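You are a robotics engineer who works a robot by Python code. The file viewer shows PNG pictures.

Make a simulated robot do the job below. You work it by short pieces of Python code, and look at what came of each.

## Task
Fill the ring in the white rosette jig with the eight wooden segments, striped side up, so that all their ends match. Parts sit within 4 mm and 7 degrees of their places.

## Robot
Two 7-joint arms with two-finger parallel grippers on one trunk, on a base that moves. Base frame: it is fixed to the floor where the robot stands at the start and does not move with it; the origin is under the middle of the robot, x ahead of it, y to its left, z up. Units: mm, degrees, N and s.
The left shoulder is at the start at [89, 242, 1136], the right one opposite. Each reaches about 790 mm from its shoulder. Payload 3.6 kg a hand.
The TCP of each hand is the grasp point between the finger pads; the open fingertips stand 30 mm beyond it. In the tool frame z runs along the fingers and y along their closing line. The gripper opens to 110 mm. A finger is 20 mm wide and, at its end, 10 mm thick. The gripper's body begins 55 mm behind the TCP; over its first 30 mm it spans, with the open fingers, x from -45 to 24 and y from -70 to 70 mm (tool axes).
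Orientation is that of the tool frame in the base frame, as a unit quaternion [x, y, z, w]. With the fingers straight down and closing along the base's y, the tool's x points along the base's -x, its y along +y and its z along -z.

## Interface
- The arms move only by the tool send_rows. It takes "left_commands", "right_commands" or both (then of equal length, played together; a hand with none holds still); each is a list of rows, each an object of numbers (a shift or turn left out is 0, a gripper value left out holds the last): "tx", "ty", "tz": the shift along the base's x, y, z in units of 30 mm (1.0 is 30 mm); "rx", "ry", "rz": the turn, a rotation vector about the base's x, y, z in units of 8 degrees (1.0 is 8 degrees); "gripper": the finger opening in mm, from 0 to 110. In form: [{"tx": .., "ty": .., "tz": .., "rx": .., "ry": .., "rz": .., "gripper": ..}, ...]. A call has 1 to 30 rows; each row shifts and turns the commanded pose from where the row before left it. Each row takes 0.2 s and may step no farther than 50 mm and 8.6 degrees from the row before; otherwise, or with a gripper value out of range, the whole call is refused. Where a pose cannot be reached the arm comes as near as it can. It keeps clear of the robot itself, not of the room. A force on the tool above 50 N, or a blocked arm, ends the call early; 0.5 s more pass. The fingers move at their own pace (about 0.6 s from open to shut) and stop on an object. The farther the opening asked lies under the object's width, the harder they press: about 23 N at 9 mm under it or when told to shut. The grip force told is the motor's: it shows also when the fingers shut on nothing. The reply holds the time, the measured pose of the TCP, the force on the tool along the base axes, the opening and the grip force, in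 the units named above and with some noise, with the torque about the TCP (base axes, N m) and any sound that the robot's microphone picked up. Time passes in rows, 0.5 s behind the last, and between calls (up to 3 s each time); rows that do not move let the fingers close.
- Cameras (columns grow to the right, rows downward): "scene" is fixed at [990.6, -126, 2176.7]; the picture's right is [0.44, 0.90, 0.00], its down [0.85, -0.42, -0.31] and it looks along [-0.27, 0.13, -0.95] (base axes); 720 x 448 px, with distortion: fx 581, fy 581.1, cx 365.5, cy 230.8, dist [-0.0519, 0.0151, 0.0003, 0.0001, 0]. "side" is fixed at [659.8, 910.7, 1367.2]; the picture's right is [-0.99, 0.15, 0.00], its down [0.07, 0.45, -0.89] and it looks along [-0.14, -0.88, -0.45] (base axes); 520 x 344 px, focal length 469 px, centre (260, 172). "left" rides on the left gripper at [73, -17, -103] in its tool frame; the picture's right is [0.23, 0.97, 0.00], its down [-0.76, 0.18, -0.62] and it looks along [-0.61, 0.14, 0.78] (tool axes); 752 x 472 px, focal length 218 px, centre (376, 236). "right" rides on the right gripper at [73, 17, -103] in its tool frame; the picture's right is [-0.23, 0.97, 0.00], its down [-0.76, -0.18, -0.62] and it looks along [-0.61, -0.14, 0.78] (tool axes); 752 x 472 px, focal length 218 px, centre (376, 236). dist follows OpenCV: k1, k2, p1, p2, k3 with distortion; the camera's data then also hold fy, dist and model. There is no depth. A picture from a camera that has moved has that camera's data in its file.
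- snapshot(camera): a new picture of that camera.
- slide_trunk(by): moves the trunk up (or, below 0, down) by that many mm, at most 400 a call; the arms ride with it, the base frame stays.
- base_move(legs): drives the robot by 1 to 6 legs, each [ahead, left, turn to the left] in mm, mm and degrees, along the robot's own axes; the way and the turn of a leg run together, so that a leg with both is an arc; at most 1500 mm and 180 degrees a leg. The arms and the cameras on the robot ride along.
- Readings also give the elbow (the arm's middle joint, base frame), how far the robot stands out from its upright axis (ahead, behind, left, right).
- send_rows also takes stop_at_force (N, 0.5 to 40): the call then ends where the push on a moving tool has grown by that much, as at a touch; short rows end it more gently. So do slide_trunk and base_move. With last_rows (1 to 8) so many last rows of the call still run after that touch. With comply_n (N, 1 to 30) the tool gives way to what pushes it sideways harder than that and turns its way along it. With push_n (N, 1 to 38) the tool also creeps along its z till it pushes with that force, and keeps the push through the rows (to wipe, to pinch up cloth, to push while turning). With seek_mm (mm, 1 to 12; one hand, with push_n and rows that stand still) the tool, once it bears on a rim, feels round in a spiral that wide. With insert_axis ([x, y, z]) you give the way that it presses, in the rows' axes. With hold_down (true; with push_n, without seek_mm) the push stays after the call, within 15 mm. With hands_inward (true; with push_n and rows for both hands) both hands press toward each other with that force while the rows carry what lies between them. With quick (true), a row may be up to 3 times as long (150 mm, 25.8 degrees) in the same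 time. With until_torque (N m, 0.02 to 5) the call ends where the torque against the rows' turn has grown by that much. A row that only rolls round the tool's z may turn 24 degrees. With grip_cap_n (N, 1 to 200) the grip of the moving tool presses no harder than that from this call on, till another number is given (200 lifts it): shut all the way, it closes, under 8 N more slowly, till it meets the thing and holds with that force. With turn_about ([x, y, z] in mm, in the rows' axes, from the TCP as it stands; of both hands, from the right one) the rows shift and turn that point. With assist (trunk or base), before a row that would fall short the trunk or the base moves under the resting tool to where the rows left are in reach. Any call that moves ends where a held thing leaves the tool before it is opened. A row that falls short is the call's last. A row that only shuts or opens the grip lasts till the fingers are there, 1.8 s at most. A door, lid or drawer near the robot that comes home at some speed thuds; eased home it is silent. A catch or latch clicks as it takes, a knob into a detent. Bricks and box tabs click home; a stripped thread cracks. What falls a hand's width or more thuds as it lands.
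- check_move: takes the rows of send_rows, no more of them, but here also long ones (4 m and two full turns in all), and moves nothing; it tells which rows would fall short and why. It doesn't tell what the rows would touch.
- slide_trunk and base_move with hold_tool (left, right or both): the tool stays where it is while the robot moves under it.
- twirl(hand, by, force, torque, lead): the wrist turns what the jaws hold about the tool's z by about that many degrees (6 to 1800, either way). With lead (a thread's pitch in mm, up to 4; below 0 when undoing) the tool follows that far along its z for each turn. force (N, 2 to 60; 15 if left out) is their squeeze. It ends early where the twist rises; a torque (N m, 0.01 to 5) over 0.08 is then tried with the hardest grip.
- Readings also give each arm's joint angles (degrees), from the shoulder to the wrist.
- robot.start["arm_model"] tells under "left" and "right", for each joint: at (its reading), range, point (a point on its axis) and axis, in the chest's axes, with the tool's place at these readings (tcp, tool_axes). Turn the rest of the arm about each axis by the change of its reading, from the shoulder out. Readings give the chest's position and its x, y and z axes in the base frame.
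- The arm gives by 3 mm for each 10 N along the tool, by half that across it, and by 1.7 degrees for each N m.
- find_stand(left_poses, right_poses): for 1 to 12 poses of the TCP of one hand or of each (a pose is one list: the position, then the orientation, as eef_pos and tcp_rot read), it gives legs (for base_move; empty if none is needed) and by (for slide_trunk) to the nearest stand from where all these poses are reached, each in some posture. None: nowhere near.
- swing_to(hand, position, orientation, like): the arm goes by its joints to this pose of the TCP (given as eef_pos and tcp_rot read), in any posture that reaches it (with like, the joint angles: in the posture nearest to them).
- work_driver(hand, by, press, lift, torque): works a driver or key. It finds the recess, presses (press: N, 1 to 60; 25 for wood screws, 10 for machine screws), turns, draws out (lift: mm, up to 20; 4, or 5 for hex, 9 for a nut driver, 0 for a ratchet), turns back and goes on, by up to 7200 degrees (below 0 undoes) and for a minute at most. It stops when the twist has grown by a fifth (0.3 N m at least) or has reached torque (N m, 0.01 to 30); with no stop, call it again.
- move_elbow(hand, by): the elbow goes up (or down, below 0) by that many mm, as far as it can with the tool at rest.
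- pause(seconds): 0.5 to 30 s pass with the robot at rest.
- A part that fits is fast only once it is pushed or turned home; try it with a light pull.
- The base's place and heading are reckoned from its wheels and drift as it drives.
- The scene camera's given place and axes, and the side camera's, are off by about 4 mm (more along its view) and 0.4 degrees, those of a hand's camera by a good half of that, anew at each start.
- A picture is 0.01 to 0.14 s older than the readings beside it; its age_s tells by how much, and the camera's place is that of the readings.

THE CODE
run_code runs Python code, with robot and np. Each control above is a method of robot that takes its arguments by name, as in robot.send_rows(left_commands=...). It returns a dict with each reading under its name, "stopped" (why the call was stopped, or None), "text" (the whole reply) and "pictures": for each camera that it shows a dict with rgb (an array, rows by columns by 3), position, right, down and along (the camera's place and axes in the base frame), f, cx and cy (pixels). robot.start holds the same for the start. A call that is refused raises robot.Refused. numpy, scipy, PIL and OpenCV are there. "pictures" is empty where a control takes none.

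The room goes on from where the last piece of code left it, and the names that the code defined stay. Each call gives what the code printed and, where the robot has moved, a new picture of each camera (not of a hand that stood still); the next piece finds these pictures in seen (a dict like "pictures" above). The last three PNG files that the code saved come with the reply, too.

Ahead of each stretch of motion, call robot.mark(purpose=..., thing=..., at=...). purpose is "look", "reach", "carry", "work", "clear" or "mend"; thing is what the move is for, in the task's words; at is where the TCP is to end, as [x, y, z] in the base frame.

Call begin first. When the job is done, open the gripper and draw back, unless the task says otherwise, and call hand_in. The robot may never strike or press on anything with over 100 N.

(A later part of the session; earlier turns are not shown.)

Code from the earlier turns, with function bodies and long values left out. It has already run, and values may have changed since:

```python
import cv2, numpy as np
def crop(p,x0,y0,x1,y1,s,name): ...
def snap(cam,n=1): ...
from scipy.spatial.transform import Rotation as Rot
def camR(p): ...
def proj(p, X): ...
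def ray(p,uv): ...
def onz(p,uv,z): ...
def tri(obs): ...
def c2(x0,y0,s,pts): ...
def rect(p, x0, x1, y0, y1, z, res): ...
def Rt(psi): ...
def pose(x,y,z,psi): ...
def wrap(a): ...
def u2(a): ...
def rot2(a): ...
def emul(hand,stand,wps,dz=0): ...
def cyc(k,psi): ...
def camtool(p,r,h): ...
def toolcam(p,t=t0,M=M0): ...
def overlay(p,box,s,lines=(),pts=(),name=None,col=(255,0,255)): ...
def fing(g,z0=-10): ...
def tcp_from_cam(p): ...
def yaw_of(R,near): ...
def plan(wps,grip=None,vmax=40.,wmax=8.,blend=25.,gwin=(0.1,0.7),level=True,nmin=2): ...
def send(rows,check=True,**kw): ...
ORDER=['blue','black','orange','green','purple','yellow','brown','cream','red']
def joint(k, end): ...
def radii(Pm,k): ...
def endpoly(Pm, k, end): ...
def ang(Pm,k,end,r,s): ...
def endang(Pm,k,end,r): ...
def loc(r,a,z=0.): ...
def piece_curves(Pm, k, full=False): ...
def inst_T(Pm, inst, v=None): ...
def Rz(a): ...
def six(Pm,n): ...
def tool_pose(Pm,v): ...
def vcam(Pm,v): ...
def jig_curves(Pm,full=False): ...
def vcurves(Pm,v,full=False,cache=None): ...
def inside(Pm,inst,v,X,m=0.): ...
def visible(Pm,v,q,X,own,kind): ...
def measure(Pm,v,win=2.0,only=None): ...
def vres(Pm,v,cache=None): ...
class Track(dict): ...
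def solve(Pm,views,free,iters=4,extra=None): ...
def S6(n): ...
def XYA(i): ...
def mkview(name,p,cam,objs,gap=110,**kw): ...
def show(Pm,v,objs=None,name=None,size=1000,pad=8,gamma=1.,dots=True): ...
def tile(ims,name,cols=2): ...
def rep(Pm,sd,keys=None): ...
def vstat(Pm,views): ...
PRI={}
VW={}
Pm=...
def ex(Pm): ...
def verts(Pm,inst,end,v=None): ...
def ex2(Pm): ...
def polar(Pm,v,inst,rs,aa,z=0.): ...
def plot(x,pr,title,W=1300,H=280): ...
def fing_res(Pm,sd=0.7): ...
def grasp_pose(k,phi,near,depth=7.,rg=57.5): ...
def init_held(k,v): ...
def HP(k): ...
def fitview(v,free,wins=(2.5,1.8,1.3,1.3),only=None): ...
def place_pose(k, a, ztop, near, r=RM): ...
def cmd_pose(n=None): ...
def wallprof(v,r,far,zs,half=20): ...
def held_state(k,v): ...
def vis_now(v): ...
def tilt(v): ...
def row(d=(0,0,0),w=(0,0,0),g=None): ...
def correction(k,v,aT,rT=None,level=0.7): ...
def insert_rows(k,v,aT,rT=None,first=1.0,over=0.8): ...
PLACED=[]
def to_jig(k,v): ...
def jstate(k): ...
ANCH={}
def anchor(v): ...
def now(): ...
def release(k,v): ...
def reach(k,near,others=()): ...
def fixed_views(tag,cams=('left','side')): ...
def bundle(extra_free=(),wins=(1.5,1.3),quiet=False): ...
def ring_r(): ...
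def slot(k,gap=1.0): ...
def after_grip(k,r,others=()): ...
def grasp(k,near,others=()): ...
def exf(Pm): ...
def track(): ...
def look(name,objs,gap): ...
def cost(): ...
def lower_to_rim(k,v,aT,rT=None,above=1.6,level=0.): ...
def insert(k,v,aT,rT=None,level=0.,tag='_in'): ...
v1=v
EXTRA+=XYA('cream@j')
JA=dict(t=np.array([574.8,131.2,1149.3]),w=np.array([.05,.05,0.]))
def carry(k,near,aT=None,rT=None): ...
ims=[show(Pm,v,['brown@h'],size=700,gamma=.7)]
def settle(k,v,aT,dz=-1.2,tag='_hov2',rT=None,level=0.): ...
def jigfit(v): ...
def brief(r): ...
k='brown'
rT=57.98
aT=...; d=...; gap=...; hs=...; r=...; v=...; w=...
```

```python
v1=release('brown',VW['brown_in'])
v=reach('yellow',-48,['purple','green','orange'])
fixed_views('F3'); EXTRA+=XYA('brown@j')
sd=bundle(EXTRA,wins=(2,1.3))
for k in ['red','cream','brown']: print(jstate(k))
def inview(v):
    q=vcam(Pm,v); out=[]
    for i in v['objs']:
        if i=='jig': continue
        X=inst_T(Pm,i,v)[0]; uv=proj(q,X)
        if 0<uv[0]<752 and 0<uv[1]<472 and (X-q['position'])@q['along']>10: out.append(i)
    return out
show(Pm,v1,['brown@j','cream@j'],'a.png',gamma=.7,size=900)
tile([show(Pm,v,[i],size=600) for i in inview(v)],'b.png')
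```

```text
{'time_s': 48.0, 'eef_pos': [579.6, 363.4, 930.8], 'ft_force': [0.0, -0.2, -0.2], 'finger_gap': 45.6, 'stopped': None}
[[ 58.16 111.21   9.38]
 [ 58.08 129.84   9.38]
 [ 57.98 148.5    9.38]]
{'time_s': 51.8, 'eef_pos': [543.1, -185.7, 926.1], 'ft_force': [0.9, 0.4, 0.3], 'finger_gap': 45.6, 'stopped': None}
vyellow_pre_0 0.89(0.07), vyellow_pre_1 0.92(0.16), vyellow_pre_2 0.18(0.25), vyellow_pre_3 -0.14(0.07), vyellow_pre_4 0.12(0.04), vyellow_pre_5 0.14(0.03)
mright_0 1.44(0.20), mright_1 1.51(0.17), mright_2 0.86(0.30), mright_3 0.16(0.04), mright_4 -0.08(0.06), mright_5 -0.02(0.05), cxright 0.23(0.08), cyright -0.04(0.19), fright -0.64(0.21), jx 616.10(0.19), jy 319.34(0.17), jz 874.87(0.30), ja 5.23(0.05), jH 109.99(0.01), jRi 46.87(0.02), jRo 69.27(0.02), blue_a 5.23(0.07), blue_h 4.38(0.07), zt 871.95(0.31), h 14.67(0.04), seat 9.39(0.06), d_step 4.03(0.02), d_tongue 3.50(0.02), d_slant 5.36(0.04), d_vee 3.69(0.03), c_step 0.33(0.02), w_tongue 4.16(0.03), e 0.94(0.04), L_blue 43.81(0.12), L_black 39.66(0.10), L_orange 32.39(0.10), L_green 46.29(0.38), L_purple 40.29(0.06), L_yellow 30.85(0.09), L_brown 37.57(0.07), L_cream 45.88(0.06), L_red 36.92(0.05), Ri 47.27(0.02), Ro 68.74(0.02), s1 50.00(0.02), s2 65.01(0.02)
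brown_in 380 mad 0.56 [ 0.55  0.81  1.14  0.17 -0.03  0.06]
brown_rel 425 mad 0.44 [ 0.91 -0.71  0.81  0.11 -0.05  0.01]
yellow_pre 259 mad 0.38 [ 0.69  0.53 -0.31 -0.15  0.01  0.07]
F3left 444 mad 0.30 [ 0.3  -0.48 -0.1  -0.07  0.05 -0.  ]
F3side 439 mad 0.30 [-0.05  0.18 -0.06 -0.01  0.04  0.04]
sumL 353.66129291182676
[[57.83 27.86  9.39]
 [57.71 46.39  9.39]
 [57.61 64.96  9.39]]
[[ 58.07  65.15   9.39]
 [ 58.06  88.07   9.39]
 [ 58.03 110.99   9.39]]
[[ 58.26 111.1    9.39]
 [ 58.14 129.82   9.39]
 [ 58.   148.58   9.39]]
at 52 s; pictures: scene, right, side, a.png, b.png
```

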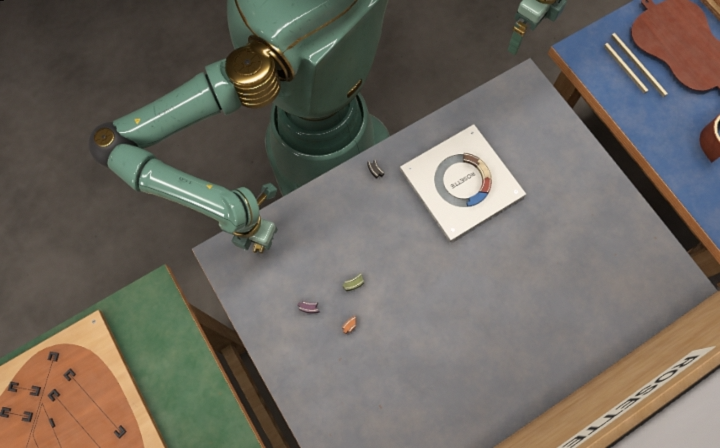

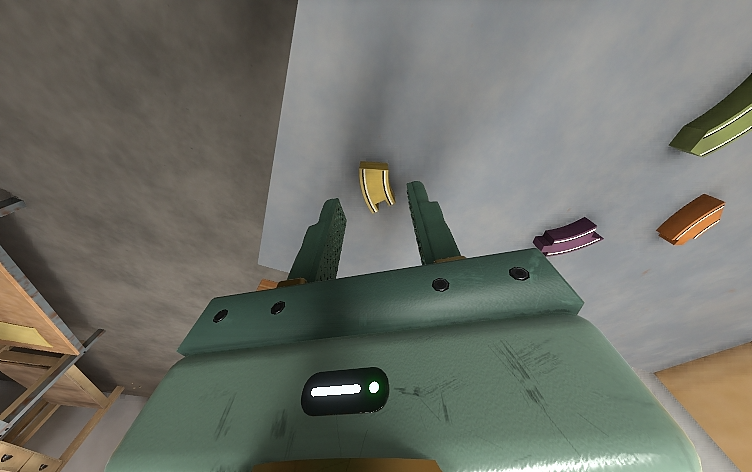

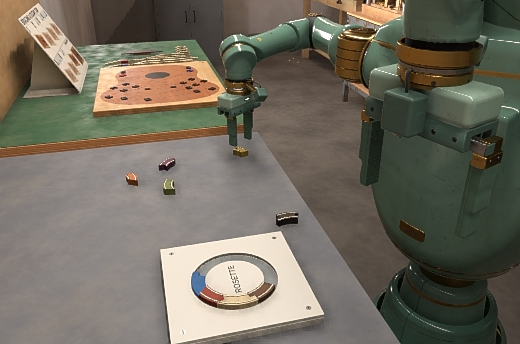

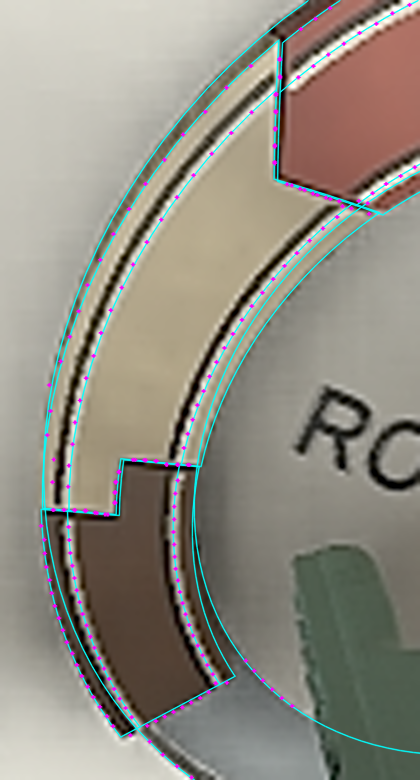

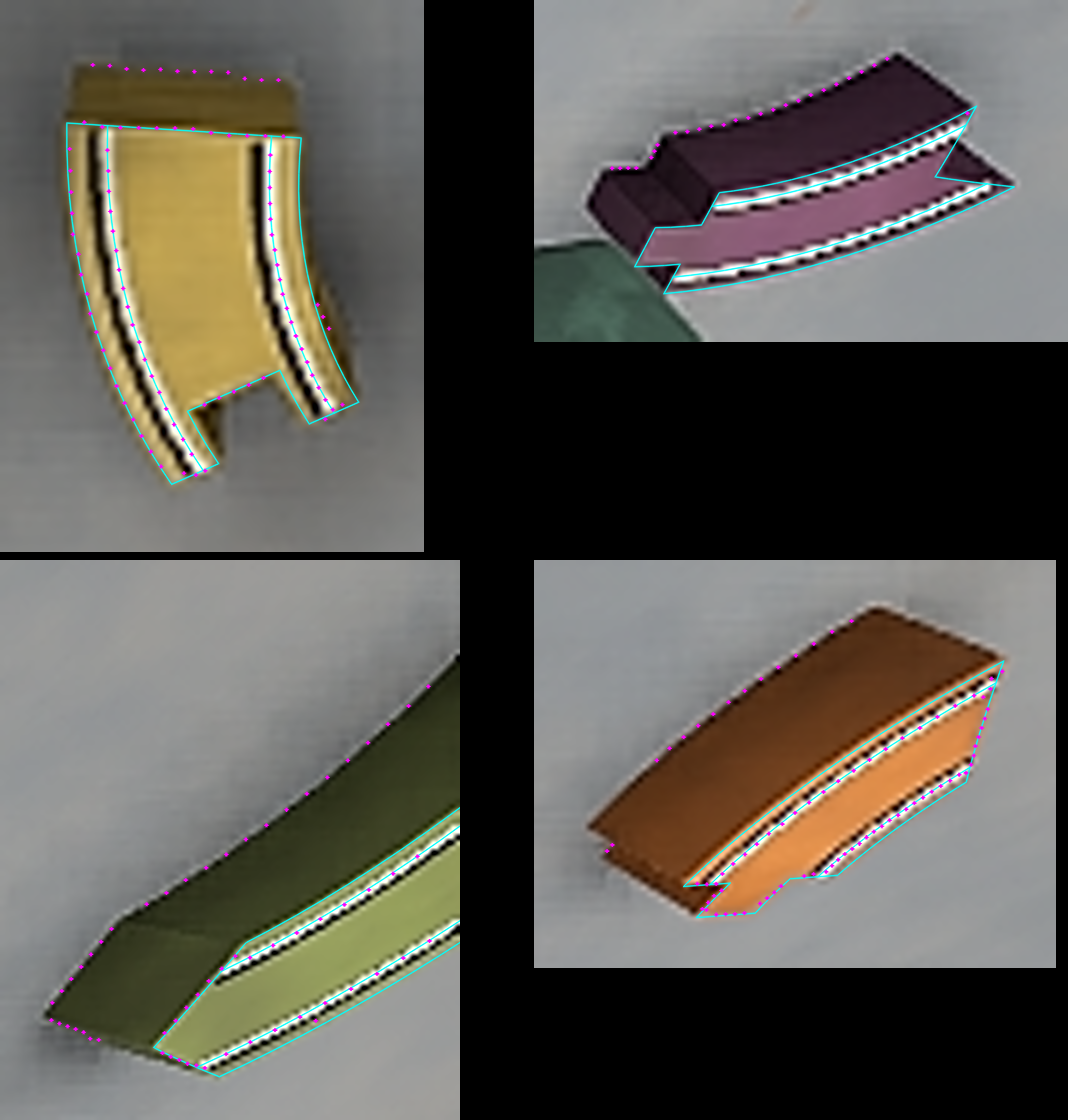

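```python
src=open('fit.py').read()
src=src.replace("    if v['cam'] in('right','left'):\n        if v['cam']=='right': t,R=v['tool']",
"""    if kind=='end':
        for inst in v['objs']:
            if inst not in('jig',own) and inst[-1] in 'jh':
                for dz in(1.,3.): ok&=~inside(Pm,inst,v,X-[0,0,dz],3.)
    if v['cam'] in('right','left'):
        if v['cam']=='right': t,R=v['tool']""")
open('fit.py','w').write(src); exec(src)
r,v=grasp('yellow',-48,['green','orange'])
ims=[show(Pm,v,['yellow@h'],size=700,gamma=.7)]
if 19<r['right_finger_gap']<24:
    JA['t']=np.array([575.4,131.6,1149.3])
    r,v=carry('yellow',-105,slot('yellow',1.5))
    sd=bundle(EXTRA,wins=(2,1.3)); rep(Pm,sd,HP('yellow'))
    ims.append(show(Pm,v,['yellow@h','brown@j'],size=900,gamma=.7)); print(jstate('red'),jstate('cream'),jstate('brown'),held_state('yellow',v),ring_r(),tilt(v))
tile(ims,'a.png'); track()
```

```text
to grasp [  1.43  -0.48 -29.63  -0.27]
{'time_s': 53.6, 'eef_pos': [545.1, -185.6, 896.1], 'ft_force': [-0.7, -0.3, 0.6], 'mean force': [-0.25, 0.23, 0.07], 'finger_gap': 21.7, 'stopped': None}
yellow@hx 0.93(0.14), yellow@hy -0.75(0.05), yellow@hz 22.96(0.25), yellow@ha -91.90(0.24), yellow@hrx 0.21(0.30), yellow@hry 0.00(0.29)
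yellow_grip 137 mad 0.63 [ 0.74 -0.34 -0.48 -0.06  0.05 -0.08]
{'time_s': 57.5, 'eef_pos': [562.1, 333.9, 926.4], 'ft_force': [-0.4, 0.3, -0.4], 'finger_gap': 21.7, 'stopped': None}
mright_0 1.42(0.20), mright_1 1.51(0.16), mright_2 0.87(0.29), mright_3 0.16(0.03), mright_4 -0.07(0.05), mright_5 -0.00(0.05), cxright 0.20(0.08), cyright 0.03(0.19), fright -0.59(0.21), jx 616.09(0.18), jy 319.28(0.17), jz 874.83(0.28), ja 5.22(0.04), jH 109.99(0.01), jRi 46.86(0.01), jRo 69.26(0.02), blue_a 5.23(0.07), blue_h 4.39(0.06), zt 871.96(0.29), h 14.74(0.04), seat 9.43(0.05), d_step 4.02(0.02), d_tongue 3.49(0.02), d_slant 5.33(0.04), d_vee 3.61(0.04), c_step 0.35(0.02), w_tongue 4.16(0.03), e 0.95(0.04), L_blue 43.82(0.11), L_black 39.69(0.10), L_orange 32.36(0.10), L_green 46.39(0.37), L_purple 40.26(0.06), L_yellow 30.93(0.08), L_brown 37.40(0.08), L_cream 46.00(0.10), L_red 36.34(0.08), Ri 47.30(0.02), Ro 68.71(0.02), s1 49.98(0.02), s2 64.99(0.02)
yellow_pre 261 mad 0.37 [ 0.52  0.66 -0.19 -0.18  0.01  0.06]
F3left 391 mad 0.31 [ 0.29 -0.44  0.   -0.07  0.05  0.  ]
F3side 387 mad 0.29 [-0.02  0.2  -0.08 -0.01  0.03  0.03]
yellow_grip 136 mad 0.56 [ 0.79 -0.44 -0.7  -0.08  0.   -0.04]
yellow_hov 392 mad 0.42 [-0.17  0.87  0.55  0.1  -0.1  -0.09]
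sumL 353.1829346596917
yellow@hx 0.96(0.21), yellow@hy -0.75(0.14), yellow@hz 22.88(0.33), yellow@ha -91.73(0.18), yellow@hrx 0.17(0.26), yellow@hry -0.01(0.28)
[[57.88 27.88  9.43]
 [57.75 46.1   9.43]
 [57.66 64.36  9.43]] [[ 58.16  65.03   9.43]
 [ 58.13  87.97   9.43]
 [ 58.08 110.93   9.43]] [[ 58.26 111.66   9.43]
 [ 58.19 130.29   9.43]
 [ 58.1  148.94   9.43]] [[ 58.04 147.96  12.84]
 [ 57.4  163.48  12.91]
 [ 56.81 179.18  12.99]] 58.06237116359023 [-1.34695102e-01 -1.09323339e-01 -1.27851031e-04]
Bright vis [ 574.58  131.66 1147.89] [-0.05  0.11  0.06] read [ 574.9  131.6 1149.6]
red_pre vis [ 574.72  131.77 1149.18] [-0.04  0.25 -0.03] read [ 575.4   130.91 1150.6 ]
red_grip vis [ 574.62  131.58 1149.13] [ 0.08  0.52 -0.26] read [ 576.61  131.13 1150.65]
red_hov vis [ 573.82  131.26 1149.62] [ 0.19 -0.06  0.06] read [ 574.39  131.27 1150.46]
red_in vis [ 573.53  131.1  1149.58] [ 0.31 -0.03  0.24] read [ 572.69  130.71 1150.59]
red_rel vis [ 573.67  131.19 1149.51] [-0.15  0.28  0.23] read [ 575.19  130.91 1151.59]
cream_pre vis [ 574.93  131.41 1150.12] [ 0.2   0.21 -0.25] read [ 574.79  129.57 1150.95]
cream_grip vis [ 574.48  132.68 1149.15] [0.04 0.06 0.04] read [ 574.07  131.35 1150.55]
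cream_hov vis [ 574.06  131.37 1148.94] [-0.11 -0.2  -0.22] read [ 574.41  130.71 1150.39]
cream_hov2 vis [ 575.29  131.67 1148.87] [-0.07  0.15 -0.31] read [ 575.09  131.18 1150.19]
cream_rim vis [ 574.9   131.8  1148.89] [-0.06  0.17 -0.09] read [ 576.2   130.91 1150.58]
cream_in vis [ 575.6   131.93 1149.97] [-0.14  0.19 -0.21] read [ 576.25  131.38 1150.16]
cream_rel vis [ 575.03  132.35 1149.13] [ 0.28 -0.   -0.18] read [ 576.35  133.08 1151.16]
brown_pre vis [ 575.71  131.67 1148.87] [0.14 0.2  0.1 ] read [ 576.43  131.4  1149.88]
brown_grip vis [ 575.46  132.84 1149.57] [-0.12  0.06  0.17] read [ 575.79  131.81 1150.98]
brown_hov vis [ 575.85  132.76 1150.33] [-0.01 -0.18  0.32] read [ 576.44  131.51 1151.87]
brown_hov2 vis [ 575.24  132.56 1149.41] [-0.06 -0.12 -0.1 ] read [ 577.56  131.67 1150.77]
brown_rim vis [ 576.26  132.28 1149.41] [-0.05 -0.1  -0.19] read [ 575.95  132.75 1151.03]
brown_in vis [ 576.35  132.48 1150.66] [-0.05 -0.05  0.08] read [ 577.37  131.98 1151.02]
brown_rel vis [ 576.31  131.86 1149.8 ] [-0.12  0.08  0.04] read [ 575.67  131.48 1150.92]
yellow_pre vis [ 574.72  132.21 1150.6 ] [0.03 0.11 0.09] read [ 575.55  131.57 1152.  ]
yellow_grip vis [ 574.26  132.33 1150.4 ] [-0.02 -0.01 -0.21] read [ 576.13  132.16 1151.63]
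yellow_hov vis [ 576.51  133.41 1150.09] [-0.07 -0.12  0.09] read [ 577.09  132.68 1150.87]
at 58 s; pictures: scene, right, side, a.png
```

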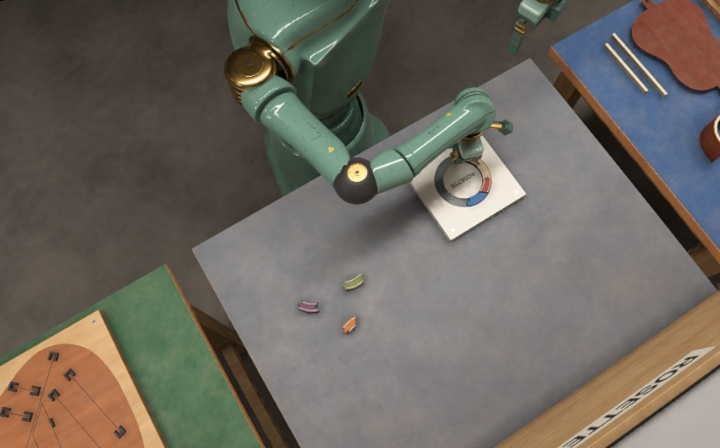

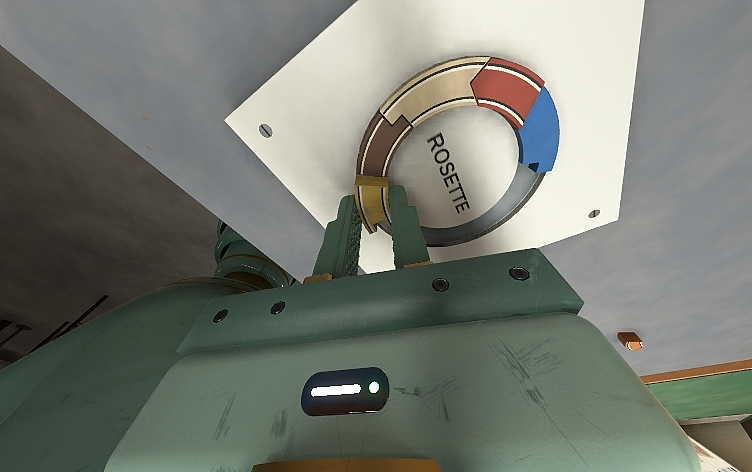

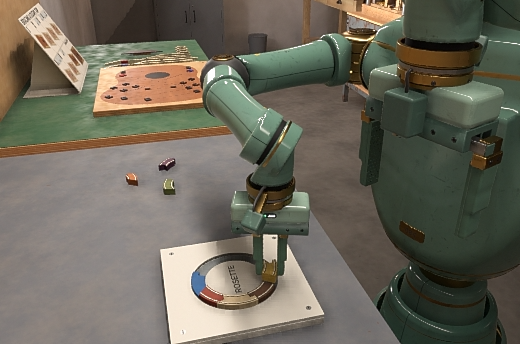

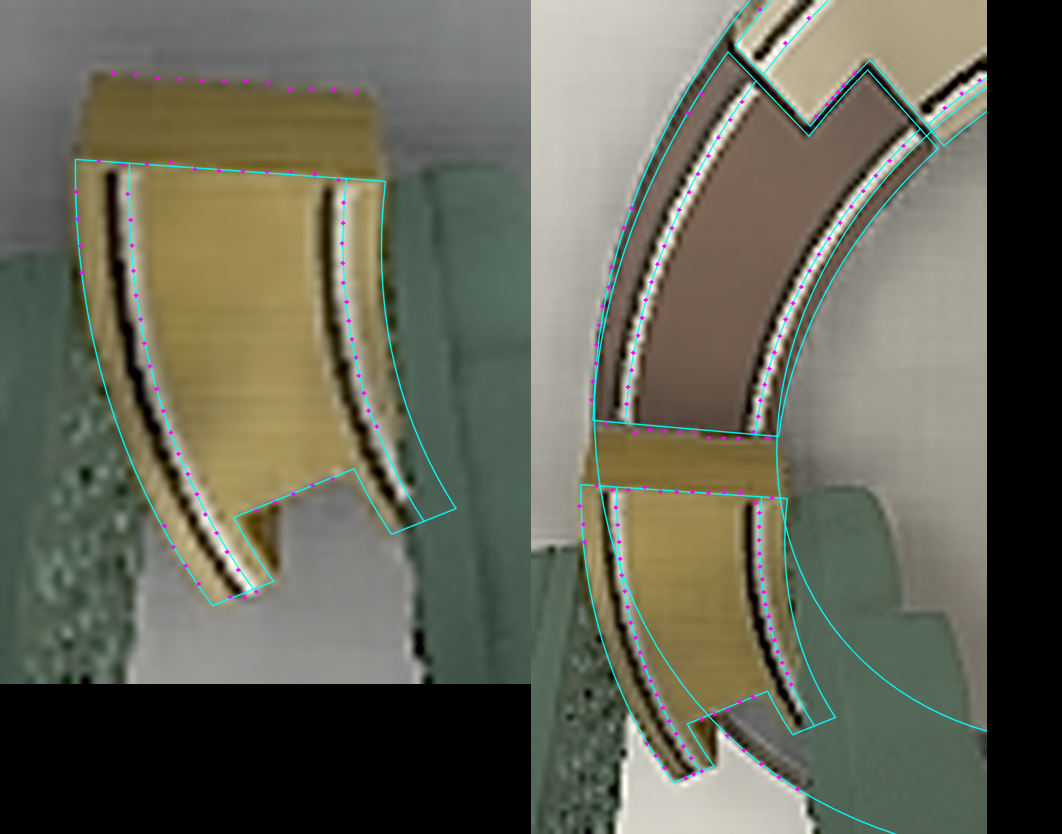

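```python
def gap_prev(k,v): return held_state(k,v)[0,1]-jstate(ORDER[ORDER.index(k)+1])[2,1]
def insert(k,v,aT,rT=None,level=0.,tag='_in',aE=None):
    # go in at ring angle aE, slide along the arc to aT over the lower half of the groove
    aE=aT if aE is None else aE
    d,w,hb=correction(k,v,aE,rT,level); d2,w2,_=correction(k,v,aT,rT,level); d2=d2-d; w2=w2-w
    D=hb+5.6+.9-0.6; print('corr',np.round(d,2),np.round(w,2),'slide',np.round(d2,2),np.round(w2,2))
    D1=D-4.; n=max(1,int(np.ceil(D1/2.)))
    r=send([row([d[0],d[1],-.6],w)]+[row([0,0,-D1/n])]*n+[row([d2[0]/2,d2[1]/2,-2],w2/2)]*2+[row(),row()],stop_at_force=5)
    v2=look(k+tag,v['objs'],v['gap']); jigfit(v2); measure(Pm,v2,2.); print(held_state(k,v2)); vstat(Pm,[v2]); return r,v2
k='yellow'
r,v=lower_to_rim(k,VW[k+'_hov'],slot(k,1.7))
gap=gap_prev(k,v); aE=slot(k,float(np.clip(gap,.7,2.5))); d,w,hb=correction(k,v,aE,None,0); print(gap,d,w)
if not r['stopped'] and np.linalg.norm(d)<1.1:
    r,v=insert(k,v,slot(k,.5),aE=aE); print(gap_prev(k,v))
show(Pm,v,[k+'@h','brown@j'],'a.png',gamma=.7,size=900);
```

```text
corr [-1.32 -2.36] [0.   0.   0.34]
{'time_s': 59.2, 'eef_pos': [560.6, 329.5, 917.2], 'ft_force': [-0.2, 0.0, -0.5], 'finger_gap': 21.7, 'stopped': None}
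[[ 58.25 151.2    1.45]
 [ 58.49 166.57   1.52]
 [ 58.71 181.87   1.6 ]] [-0.13543242 -0.13954551 -0.00014724]
2.259999999999991 [ 0.41653717 -0.1707845 ] [0.         0.         0.93107073]
corr [ 0.42 -0.17] [0.   0.   0.93] slide [0.41 1.72] [ 0.    0.   -1.76]
{'time_s': 60.8, 'eef_pos': [561.3, 333.1, 908.1], 'ft_force': [1.4, -1.8, 1.4], 'mean force': [0.99, -1.37, 2.32], 'finger_gap': 21.7, 'stopped': None}
[[ 58.38 149.23  -5.95]
 [ 58.22 164.62  -5.86]
 [ 58.05 180.04  -5.76]]
yellow_in 351 mad 0.48 [-0.21 -0.18  0.17  0.1  -0.15  0.03]
0.28999999999999204
at 61 s; pictures: scene, right, side, a.png
```

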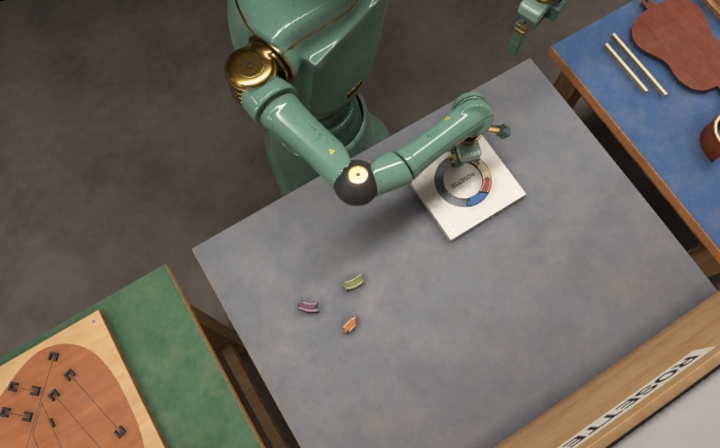

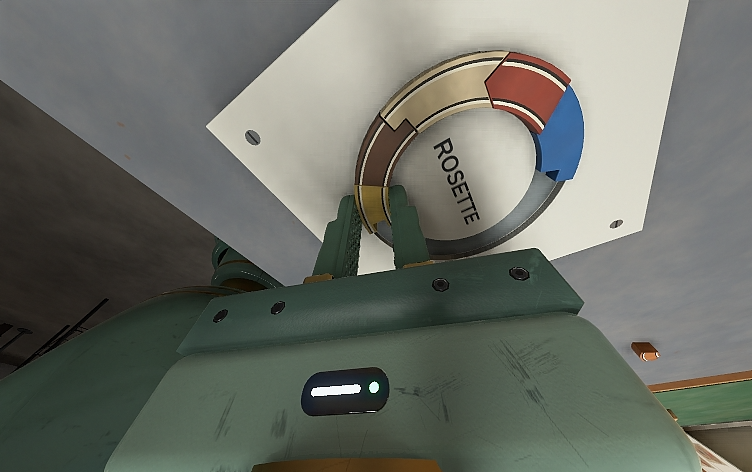

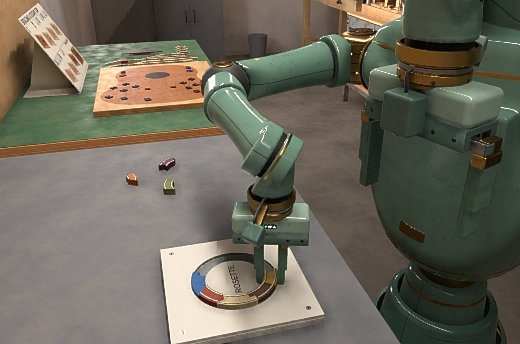

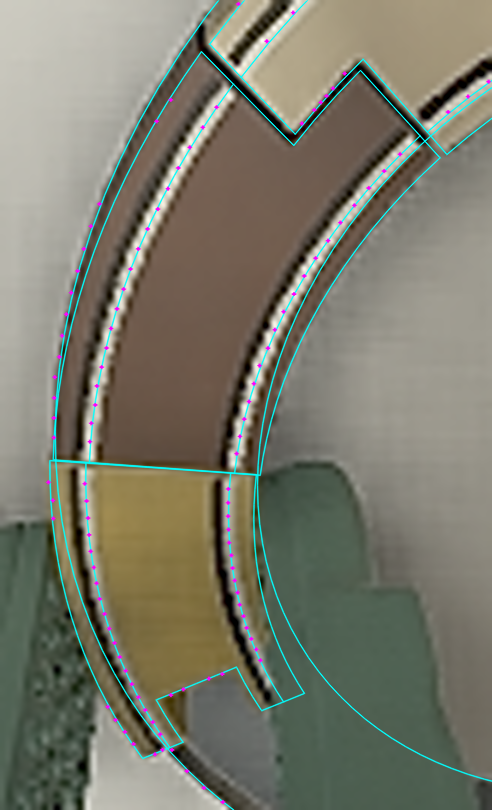

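```python
v1=release('yellow',VW['yellow_in'])
v=reach('purple',-124,['green','orange'])
fixed_views('F4'); EXTRA+=XYA('yellow@j')
sd=bundle(EXTRA,wins=(2,1.3))
for k in ['brown','yellow']: print(jstate(k))
show(Pm,v1,['brown@j','yellow@j'],'a.png',gamma=.7,size=900)
tile([show(Pm,v,[i],size=600) for i in inview(v)],'b.png')
```

```text
{'time_s': 62.2, 'eef_pos': [561.6, 333.6, 929.3], 'ft_force': [0.0, 0.0, -1.0], 'finger_gap': 45.6, 'stopped': None}
[[ 58.29 148.86   9.43]
 [ 58.03 164.27   9.43]
 [ 57.77 179.76   9.43]]
{'time_s': 65.7, 'eef_pos': [730.0, -145.8, 924.4], 'ft_force': [0.1, -1.0, 0.4], 'finger_gap': 45.6, 'stopped': None}
vpurple_pre_0 0.34(0.13), vpurple_pre_1 0.26(0.08), vpurple_pre_2 -0.76(0.12), vpurple_pre_3 -0.05(0.07), vpurple_pre_4 -0.08(0.12), vpurple_pre_5 0.22(0.02)
mright_0 1.34(0.19), mright_1 1.44(0.16), mright_2 0.92(0.28), mright_3 0.15(0.03), mright_4 -0.04(0.05), mright_5 -0.01(0.05), cxright 0.19(0.07), cyright -0.01(0.18), fright -0.70(0.20), jx 616.12(0.17), jy 319.26(0.16), jz 874.84(0.27), ja 5.22(0.04), jH 109.99(0.01), jRi 46.86(0.01), jRo 69.25(0.01), blue_a 5.22(0.07), blue_h 4.46(0.05), zt 872.02(0.28), h 14.75(0.04), seat 9.51(0.04), d_step 4.02(0.02), d_tongue 3.49(0.02), d_slant 5.33(0.03), d_vee 3.62(0.04), c_step 0.34(0.02), w_tongue 4.16(0.03), e 0.95(0.04), L_blue 43.79(0.11), L_black 39.69(0.10), L_orange 32.38(0.10), L_green 46.46(0.13), L_purple 40.22(0.06), L_yellow 30.93(0.07), L_brown 37.38(0.08), L_cream 45.98(0.10), L_red 36.27(0.08), Ri 47.31(0.02), Ro 68.71(0.02), s1 49.98(0.02), s2 65.00(0.02)
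yellow_in 349 mad 0.47 [-0.09 -0.2   0.26  0.09 -0.11  0.03]
yellow_rel 394 mad 0.36 [-0.24  0.76 -0.14  0.09  0.08  0.07]
purple_pre 240 mad 0.35 [ 0.31  0.21 -0.78 -0.01  0.03  0.13]
F4left 401 mad 0.33 [ 0.04 -0.38 -0.08 -0.07  0.03 -0.  ]
F4side 399 mad 0.35 [-0.05  0.25  0.09 -0.    0.02  0.02]
sumL 353.1033100281384
[[ 58.29 111.62   9.51]
 [ 58.22 130.23   9.51]
 [ 58.12 148.86   9.51]]
[[ 58.25 148.7    9.51]
 [ 57.96 164.13   9.51]
 [ 57.67 179.65   9.51]]
at 66 s; pictures: scene, right, side, a.png, b.png
```

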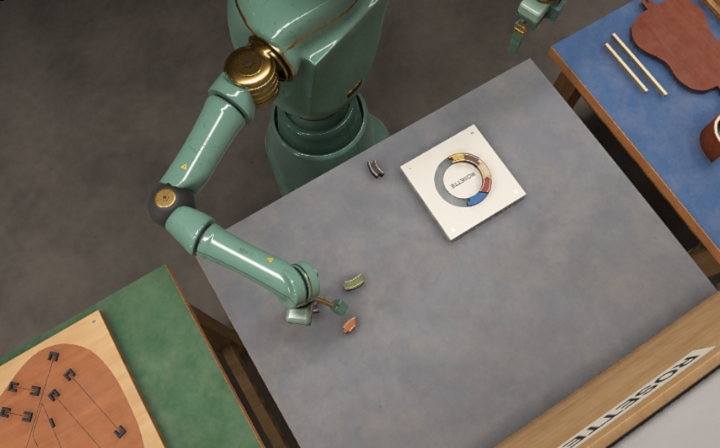

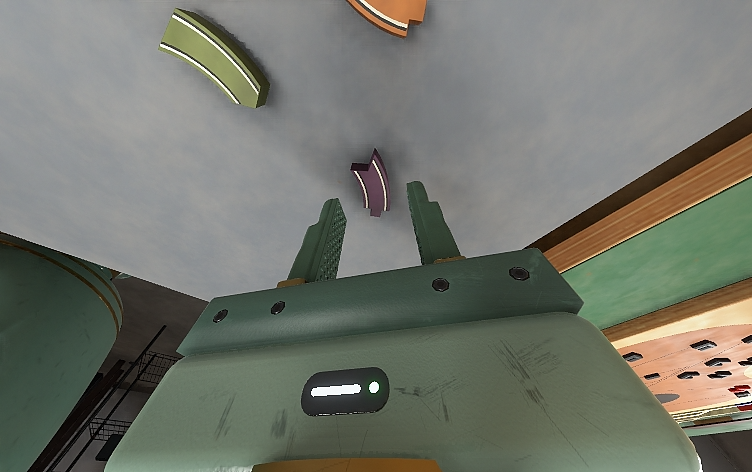

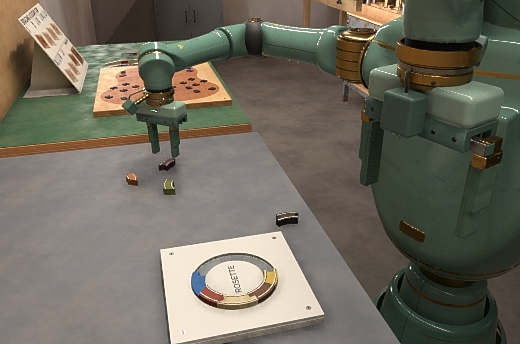

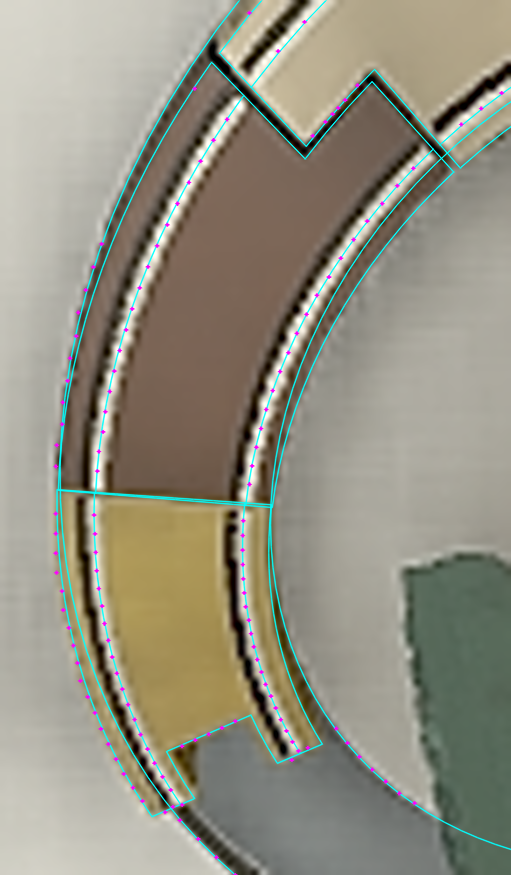

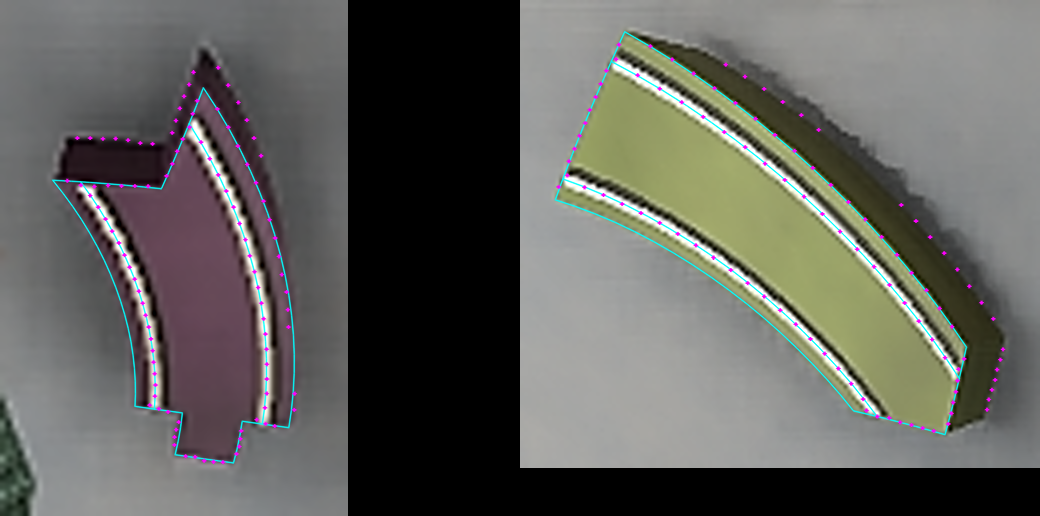

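```python
r,v=grasp('purple',-124,['green'])
ims=[show(Pm,v,['purple@h'],size=700,gamma=.7)]
if 19<r['right_finger_gap']<24:
    JA['t']=np.array([575.6,132.2,1149.8])
    r,v=carry('purple',-248,slot('purple',1.8),57.85)
    sd=bundle(EXTRA,wins=(2,1.3)); rep(Pm,sd,HP('purple'))
    ims.append(show(Pm,v,['purple@h','yellow@j'],size=900,gamma=.7)); print(jstate('yellow'),held_state('purple',v),ring_r(),tilt(v))
    print(tool_pose(Pm,v)[0]-cmd_pose()[0])
tile(ims,'a.png')
```

```text
to grasp [ -0.66   0.42 -28.92  -0.16]
{'time_s': 67.5, 'eef_pos': [729.4, -143.3, 896.1], 'ft_force': [0.1, 0.3, 0.0], 'mean force': [-0.06, 0.01, -0.06], 'finger_gap': 21.6, 'stopped': None}
purple@hx -1.16(0.15), purple@hy 0.15(0.05), purple@hz 22.85(0.24), purple@ha 89.49(0.14), purple@hrx 0.07(0.27), purple@hry 0.05(0.26)
purple_grip 184 mad 0.34 [ 0.57  0.37 -0.21  0.07  0.02 -0.01]
{'time_s': 71.7, 'eef_pos': [562.6, 297.8, 925.4], 'ft_force': [-0.9, 0.1, -0.4], 'finger_gap': 21.6, 'stopped': None}
mright_0 1.49(0.18), mright_1 1.46(0.15), mright_2 0.85(0.27), mright_3 0.15(0.03), mright_4 -0.05(0.05), mright_5 0.01(0.04), cxright 0.16(0.07), cyright -0.01(0.18), fright -0.65(0.20), jx 616.21(0.16), jy 319.35(0.15), jz 874.87(0.26), ja 5.19(0.04), jH 110.00(0.01), jRi 46.86(0.01), jRo 69.26(0.01), blue_a 5.21(0.07), blue_h 4.52(0.04), zt 872.06(0.26), h 14.76(0.04), seat 9.44(0.04), d_step 4.02(0.02), d_tongue 3.49(0.02), d_slant 5.32(0.03), d_vee 3.63(0.04), c_step 0.35(0.02), w_tongue 4.17(0.03), e 0.95(0.04), L_blue 43.72(0.11), L_black 39.70(0.10), L_orange 32.36(0.10), L_green 46.38(0.10), L_purple 40.25(0.05), L_yellow 30.94(0.07), L_brown 37.40(0.08), L_cream 46.00(0.10), L_red 36.30(0.08), Ri 47.30(0.02), Ro 68.71(0.02), s1 49.97(0.02), s2 65.00(0.02)
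purple_pre 240 mad 0.33 [ 0.18  0.19 -0.76 -0.05  0.02  0.13]
F4left 401 mad 0.33 [ 0.   -0.37 -0.13 -0.08  0.02  0.  ]
F4side 399 mad 0.35 [-0.05  0.3   0.08 -0.    0.02  0.02]
purple_grip 185 mad 0.29 [ 0.37  0.38 -0.36  0.06  0.04 -0.01]
purple_hov 361 mad 0.34 [-0.63 -1.45  0.58  0.    0.04  0.12]
sumL 353.05804942508354
purple@hx -1.01(0.19), purple@hy 0.18(0.13), purple@hz 22.75(0.30), purple@ha 89.50(0.12), purple@hrx 0.21(0.25), purple@hry 0.02(0.24)
[[ 58.26 148.72   9.44]
 [ 57.98 164.15   9.44]
 [ 57.69 179.66   9.44]] [[ 58.4  180.88  12.4 ]
 [ 58.24 200.89  12.49]
 [ 58.06 220.96  12.55]] 58.055294182049195 [-7.52965147e-02  1.93667505e-01 -4.09526128e-06]
[ 575.1525301   133.01677402 1150.21384312]
at 72 s; pictures: scene, right, side, a.png
```

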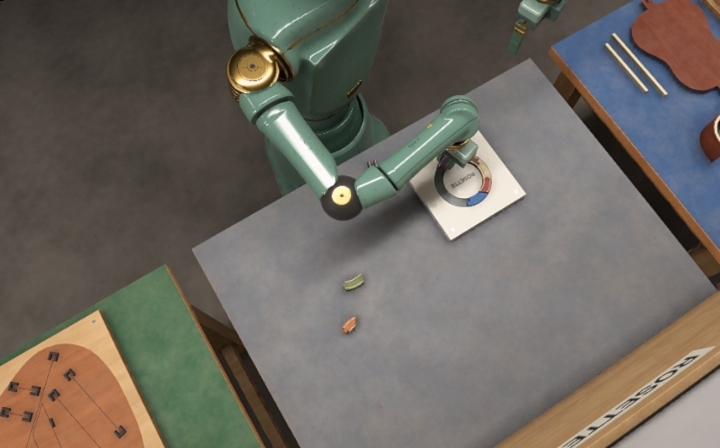

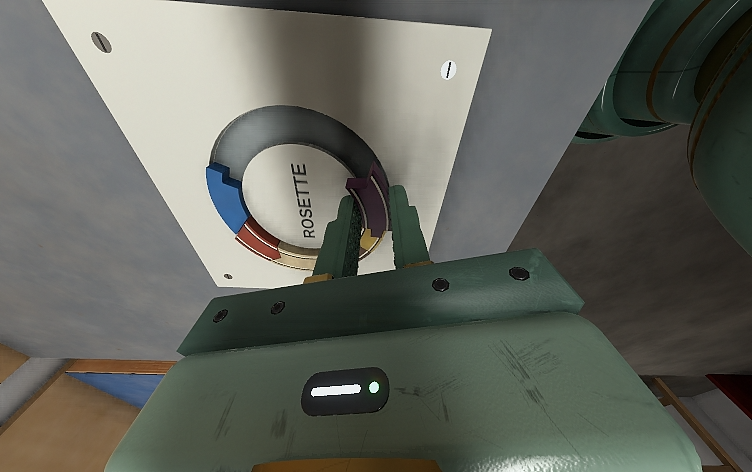

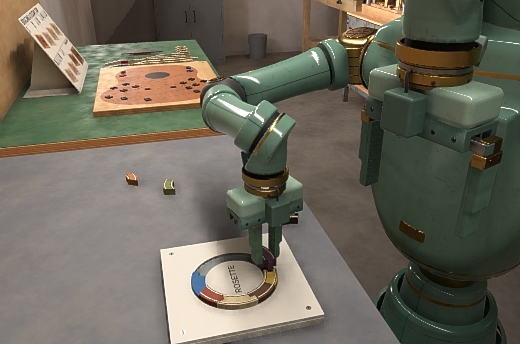

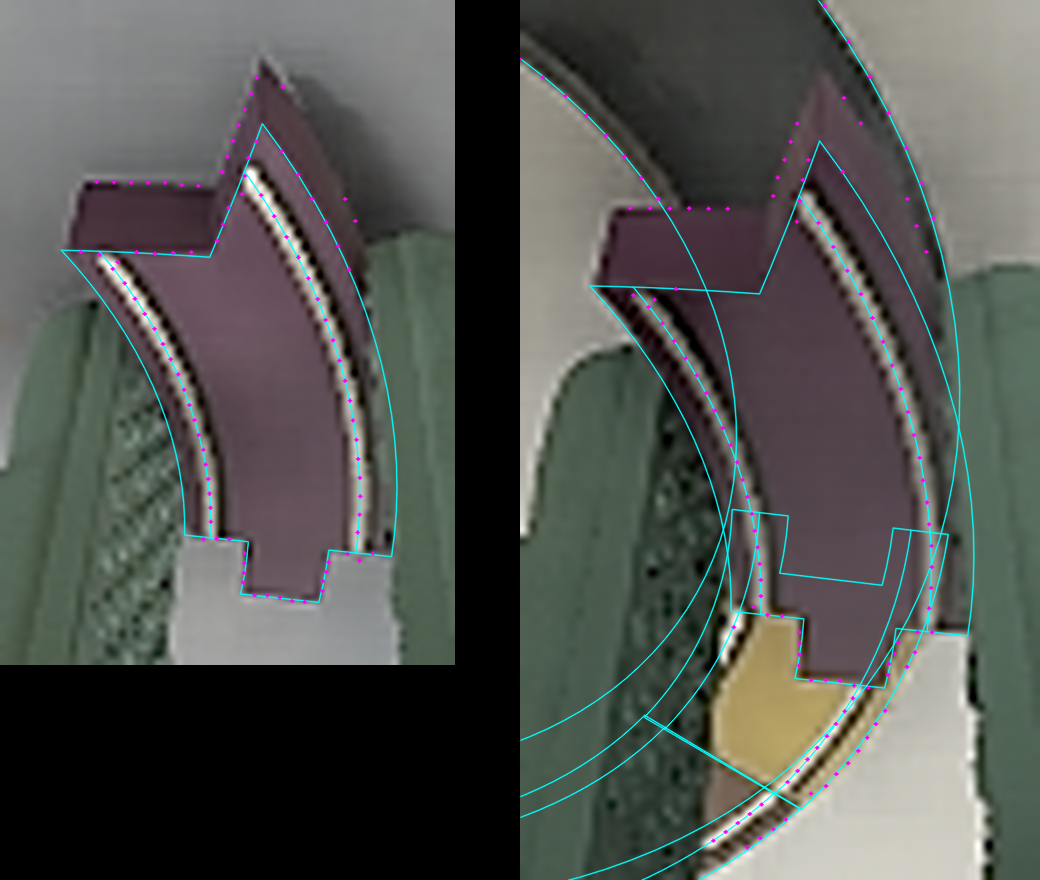

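```python
k='purple'
r,v=lower_to_rim(k,VW[k+'_hov'],slot(k,1.7),57.8)
gap=gap_prev(k,v); aE=slot(k,float(np.clip(gap,.7,2.5))); d,w,hb=correction(k,v,aE,58.0,0); print(gap,d,w)
if not r['stopped'] and np.linalg.norm(d)<1.1 and hb<3:
    r,v=insert(k,v,slot(k,.7),58.0,aE=aE); print(gap_prev(k,v))
show(Pm,v,[k+'@h','yellow@j'],'a.png',gamma=.7,size=900);
```

```text
corr [ 0.63 -0.38] [ 0.  -0.   0.1]
{'time_s': 73.5, 'eef_pos': [564.7, 297.8, 914.8], 'ft_force': [0.4, -0.4, -0.8], 'finger_gap': 21.4, 'stopped': None}
[[ 57.23 181.62   0.51]
 [ 57.37 201.99   0.61]
 [ 57.59 222.3    0.69]] [-1.26358015e-01  1.93938022e-01  8.84684966e-05]
1.960000000000008 [-0.68062551  0.01572612] [ 0.         -0.          0.25736855]
corr [-0.68  0.02] [ 0.   -0.    0.26] slide [-0.48  1.18] [ 0.    0.   -1.26]
{'time_s': 75.0, 'eef_pos': [563.5, 297.5, 907.6], 'ft_force': [0.0, -0.9, 2.7], 'mean force': [0.31, -0.98, 1.94], 'finger_gap': 21.4, 'stopped': None}
[[ 58.28 180.62  -5.76]
 [ 58.19 200.66  -5.66]
 [ 58.08 220.74  -5.58]]
purple_in 311 mad 0.46 [-1.82  0.39  0.15  0.05  0.01  0.13]
0.960000000000008
at 75 s; pictures: scene, right, side, a.png
```

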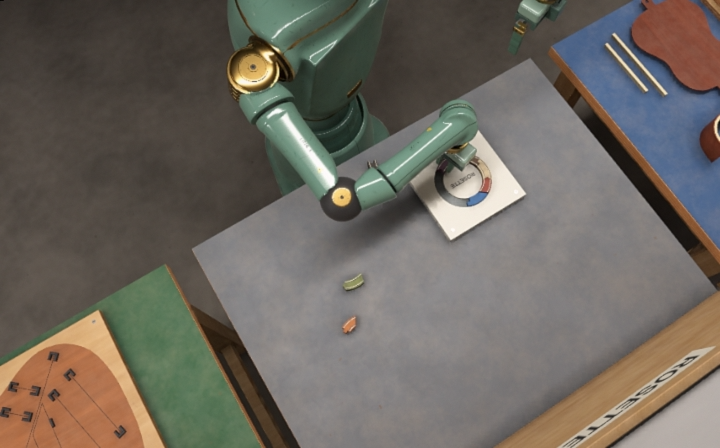

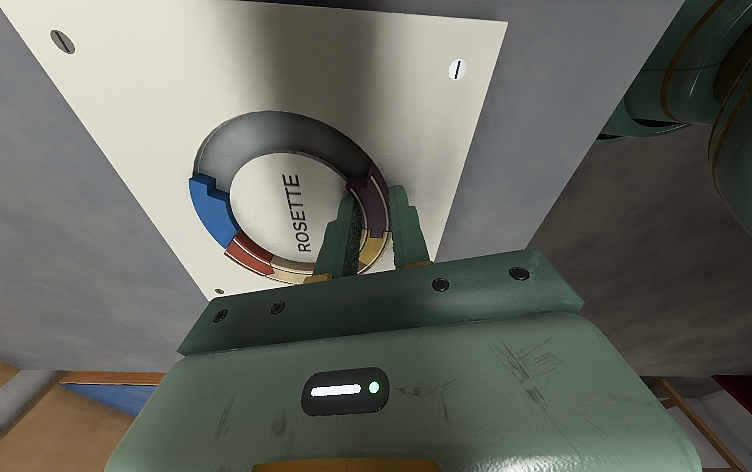

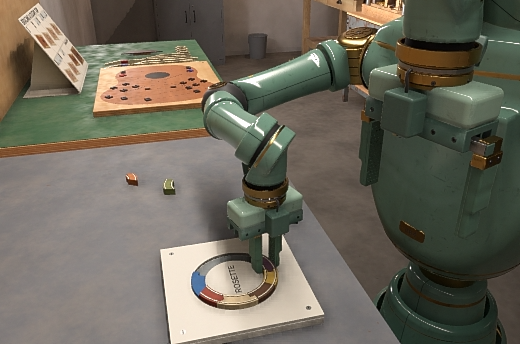

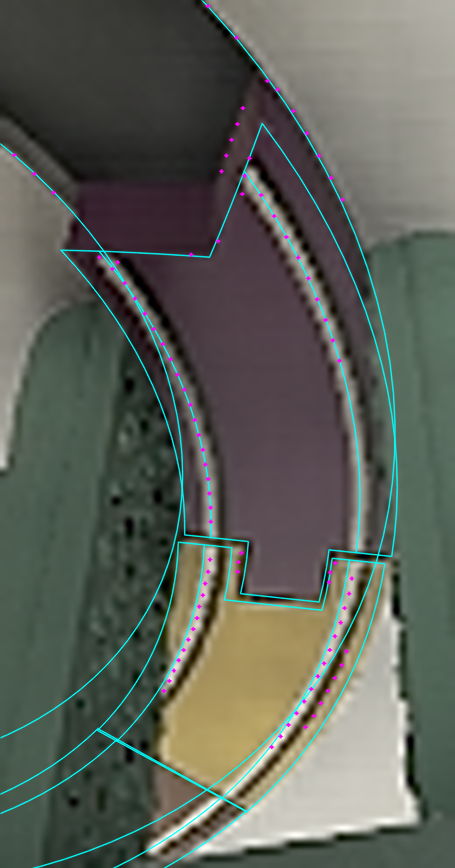

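```python
VW['purple_in']['objs']=[o for o in VW['purple_in']['objs']]
def renew(k,views):
    # the piece was nudged: older views keep its old pose under another name
    n=k+'@j%d'%len(VW)
    for s in 'xya': Pm[n+s]=Pm[k+'@j'+s]
    for v in VW.values():
        if v['name'] not in views: v['objs']=[n if o==k+'@j' else o for o in v['objs']]
    EXTRA.extend(XYA(n))
src=open('fit.py').read().replace("inst[-1] in 'jh'","inst.split('@')[1][0] in 'jh'"); open('fit.py','w').write(src); exec(src)
renew('yellow',['purple_in'])
v1=release('purple',VW['purple_in'])
v=reach('green',-91,['orange','black'])
fixed_views('F5'); EXTRA+=XYA('purple@j')
PRI['yellow@jy']=(Pm['yellow@jy'],.15)
sd=bundle(EXTRA,wins=(2,1.3))
for k in ['yellow','purple']: print(jstate(k))
show(Pm,v1,['purple@j','yellow@j'],'a.png',gamma=.7,size=900)
tile([show(Pm,v,[i],size=600) for i in inview(v)],'b.png')
```

```text
{'time_s': 76.6, 'eef_pos': [561.8, 298.7, 929.1], 'ft_force': [-0.2, -0.5, 0.6], 'finger_gap': 45.8, 'stopped': None}
[[ 58.25 180.74   9.44]
 [ 58.19 200.78   9.44]
 [ 58.11 220.86   9.44]]
{'time_s': 81.4, 'eef_pos': [727.9, -27.8, 925.4], 'ft_force': [0.3, 0.2, -1.1], 'finger_gap': 45.8, 'stopped': None}
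vgreen_pre_0 -0.49(0.13), vgreen_pre_1 -0.19(0.13), vgreen_pre_2 -0.42(0.22), vgreen_pre_3 0.03(0.13), vgreen_pre_4 0.05(0.12), vgreen_pre_5 -0.03(0.05)
mright_0 1.49(0.17), mright_1 1.50(0.14), mright_2 0.83(0.26), mright_3 0.15(0.03), mright_4 -0.06(0.05), mright_5 0.00(0.04), cxright 0.15(0.06), cyright 0.00(0.18), fright -0.60(0.20), jx 616.25(0.15), jy 319.31(0.14), jz 874.85(0.25), ja 5.20(0.04), jH 110.00(0.01), jRi 46.86(0.01), jRo 69.26(0.01), blue_a 5.24(0.06), blue_h 4.66(0.03), zt 872.05(0.26), h 14.76(0.04), seat 9.38(0.03), d_step 4.03(0.01), d_tongue 3.49(0.02), d_slant 5.33(0.03), d_vee 3.62(0.03), c_step 0.35(0.02), w_tongue 4.23(0.03), e 0.95(0.03), L_blue 43.59(0.11), L_black 39.71(0.10), L_orange 32.52(0.08), L_green 46.38(0.09), L_purple 40.27(0.05), L_yellow 30.94(0.07), L_brown 37.42(0.08), L_cream 46.00(0.10), L_red 36.34(0.08), Ri 47.30(0.02), Ro 68.72(0.02), s1 49.98(0.02), s2 65.00(0.02)
purple_in 312 mad 0.30 [-1.7   0.35  0.09  0.02  0.01  0.11]
purple_rel 376 mad 0.28 [-0.05 -0.11 -0.03 -0.02 -0.08  0.02]
green_pre 202 mad 0.33 [-0.41 -0.15 -0.41  0.03  0.06 -0.01]
F5left 416 mad 0.38 [ 0.31 -0.3   0.01 -0.07 -0.04  0.03]
F5side 418 mad 0.36 [-0.04  0.34  0.1  -0.    0.02  0.01]
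sumL 353.17551339322114
[[ 58.2  148.8    9.38]
 [ 58.22 164.22   9.38]
 [ 58.23 179.63   9.38]]
[[ 58.36 180.59   9.38]
 [ 58.27 200.62   9.38]
 [ 58.14 220.68   9.38]]
at 81 s; pictures: scene, right, side, a.png, b.png
```

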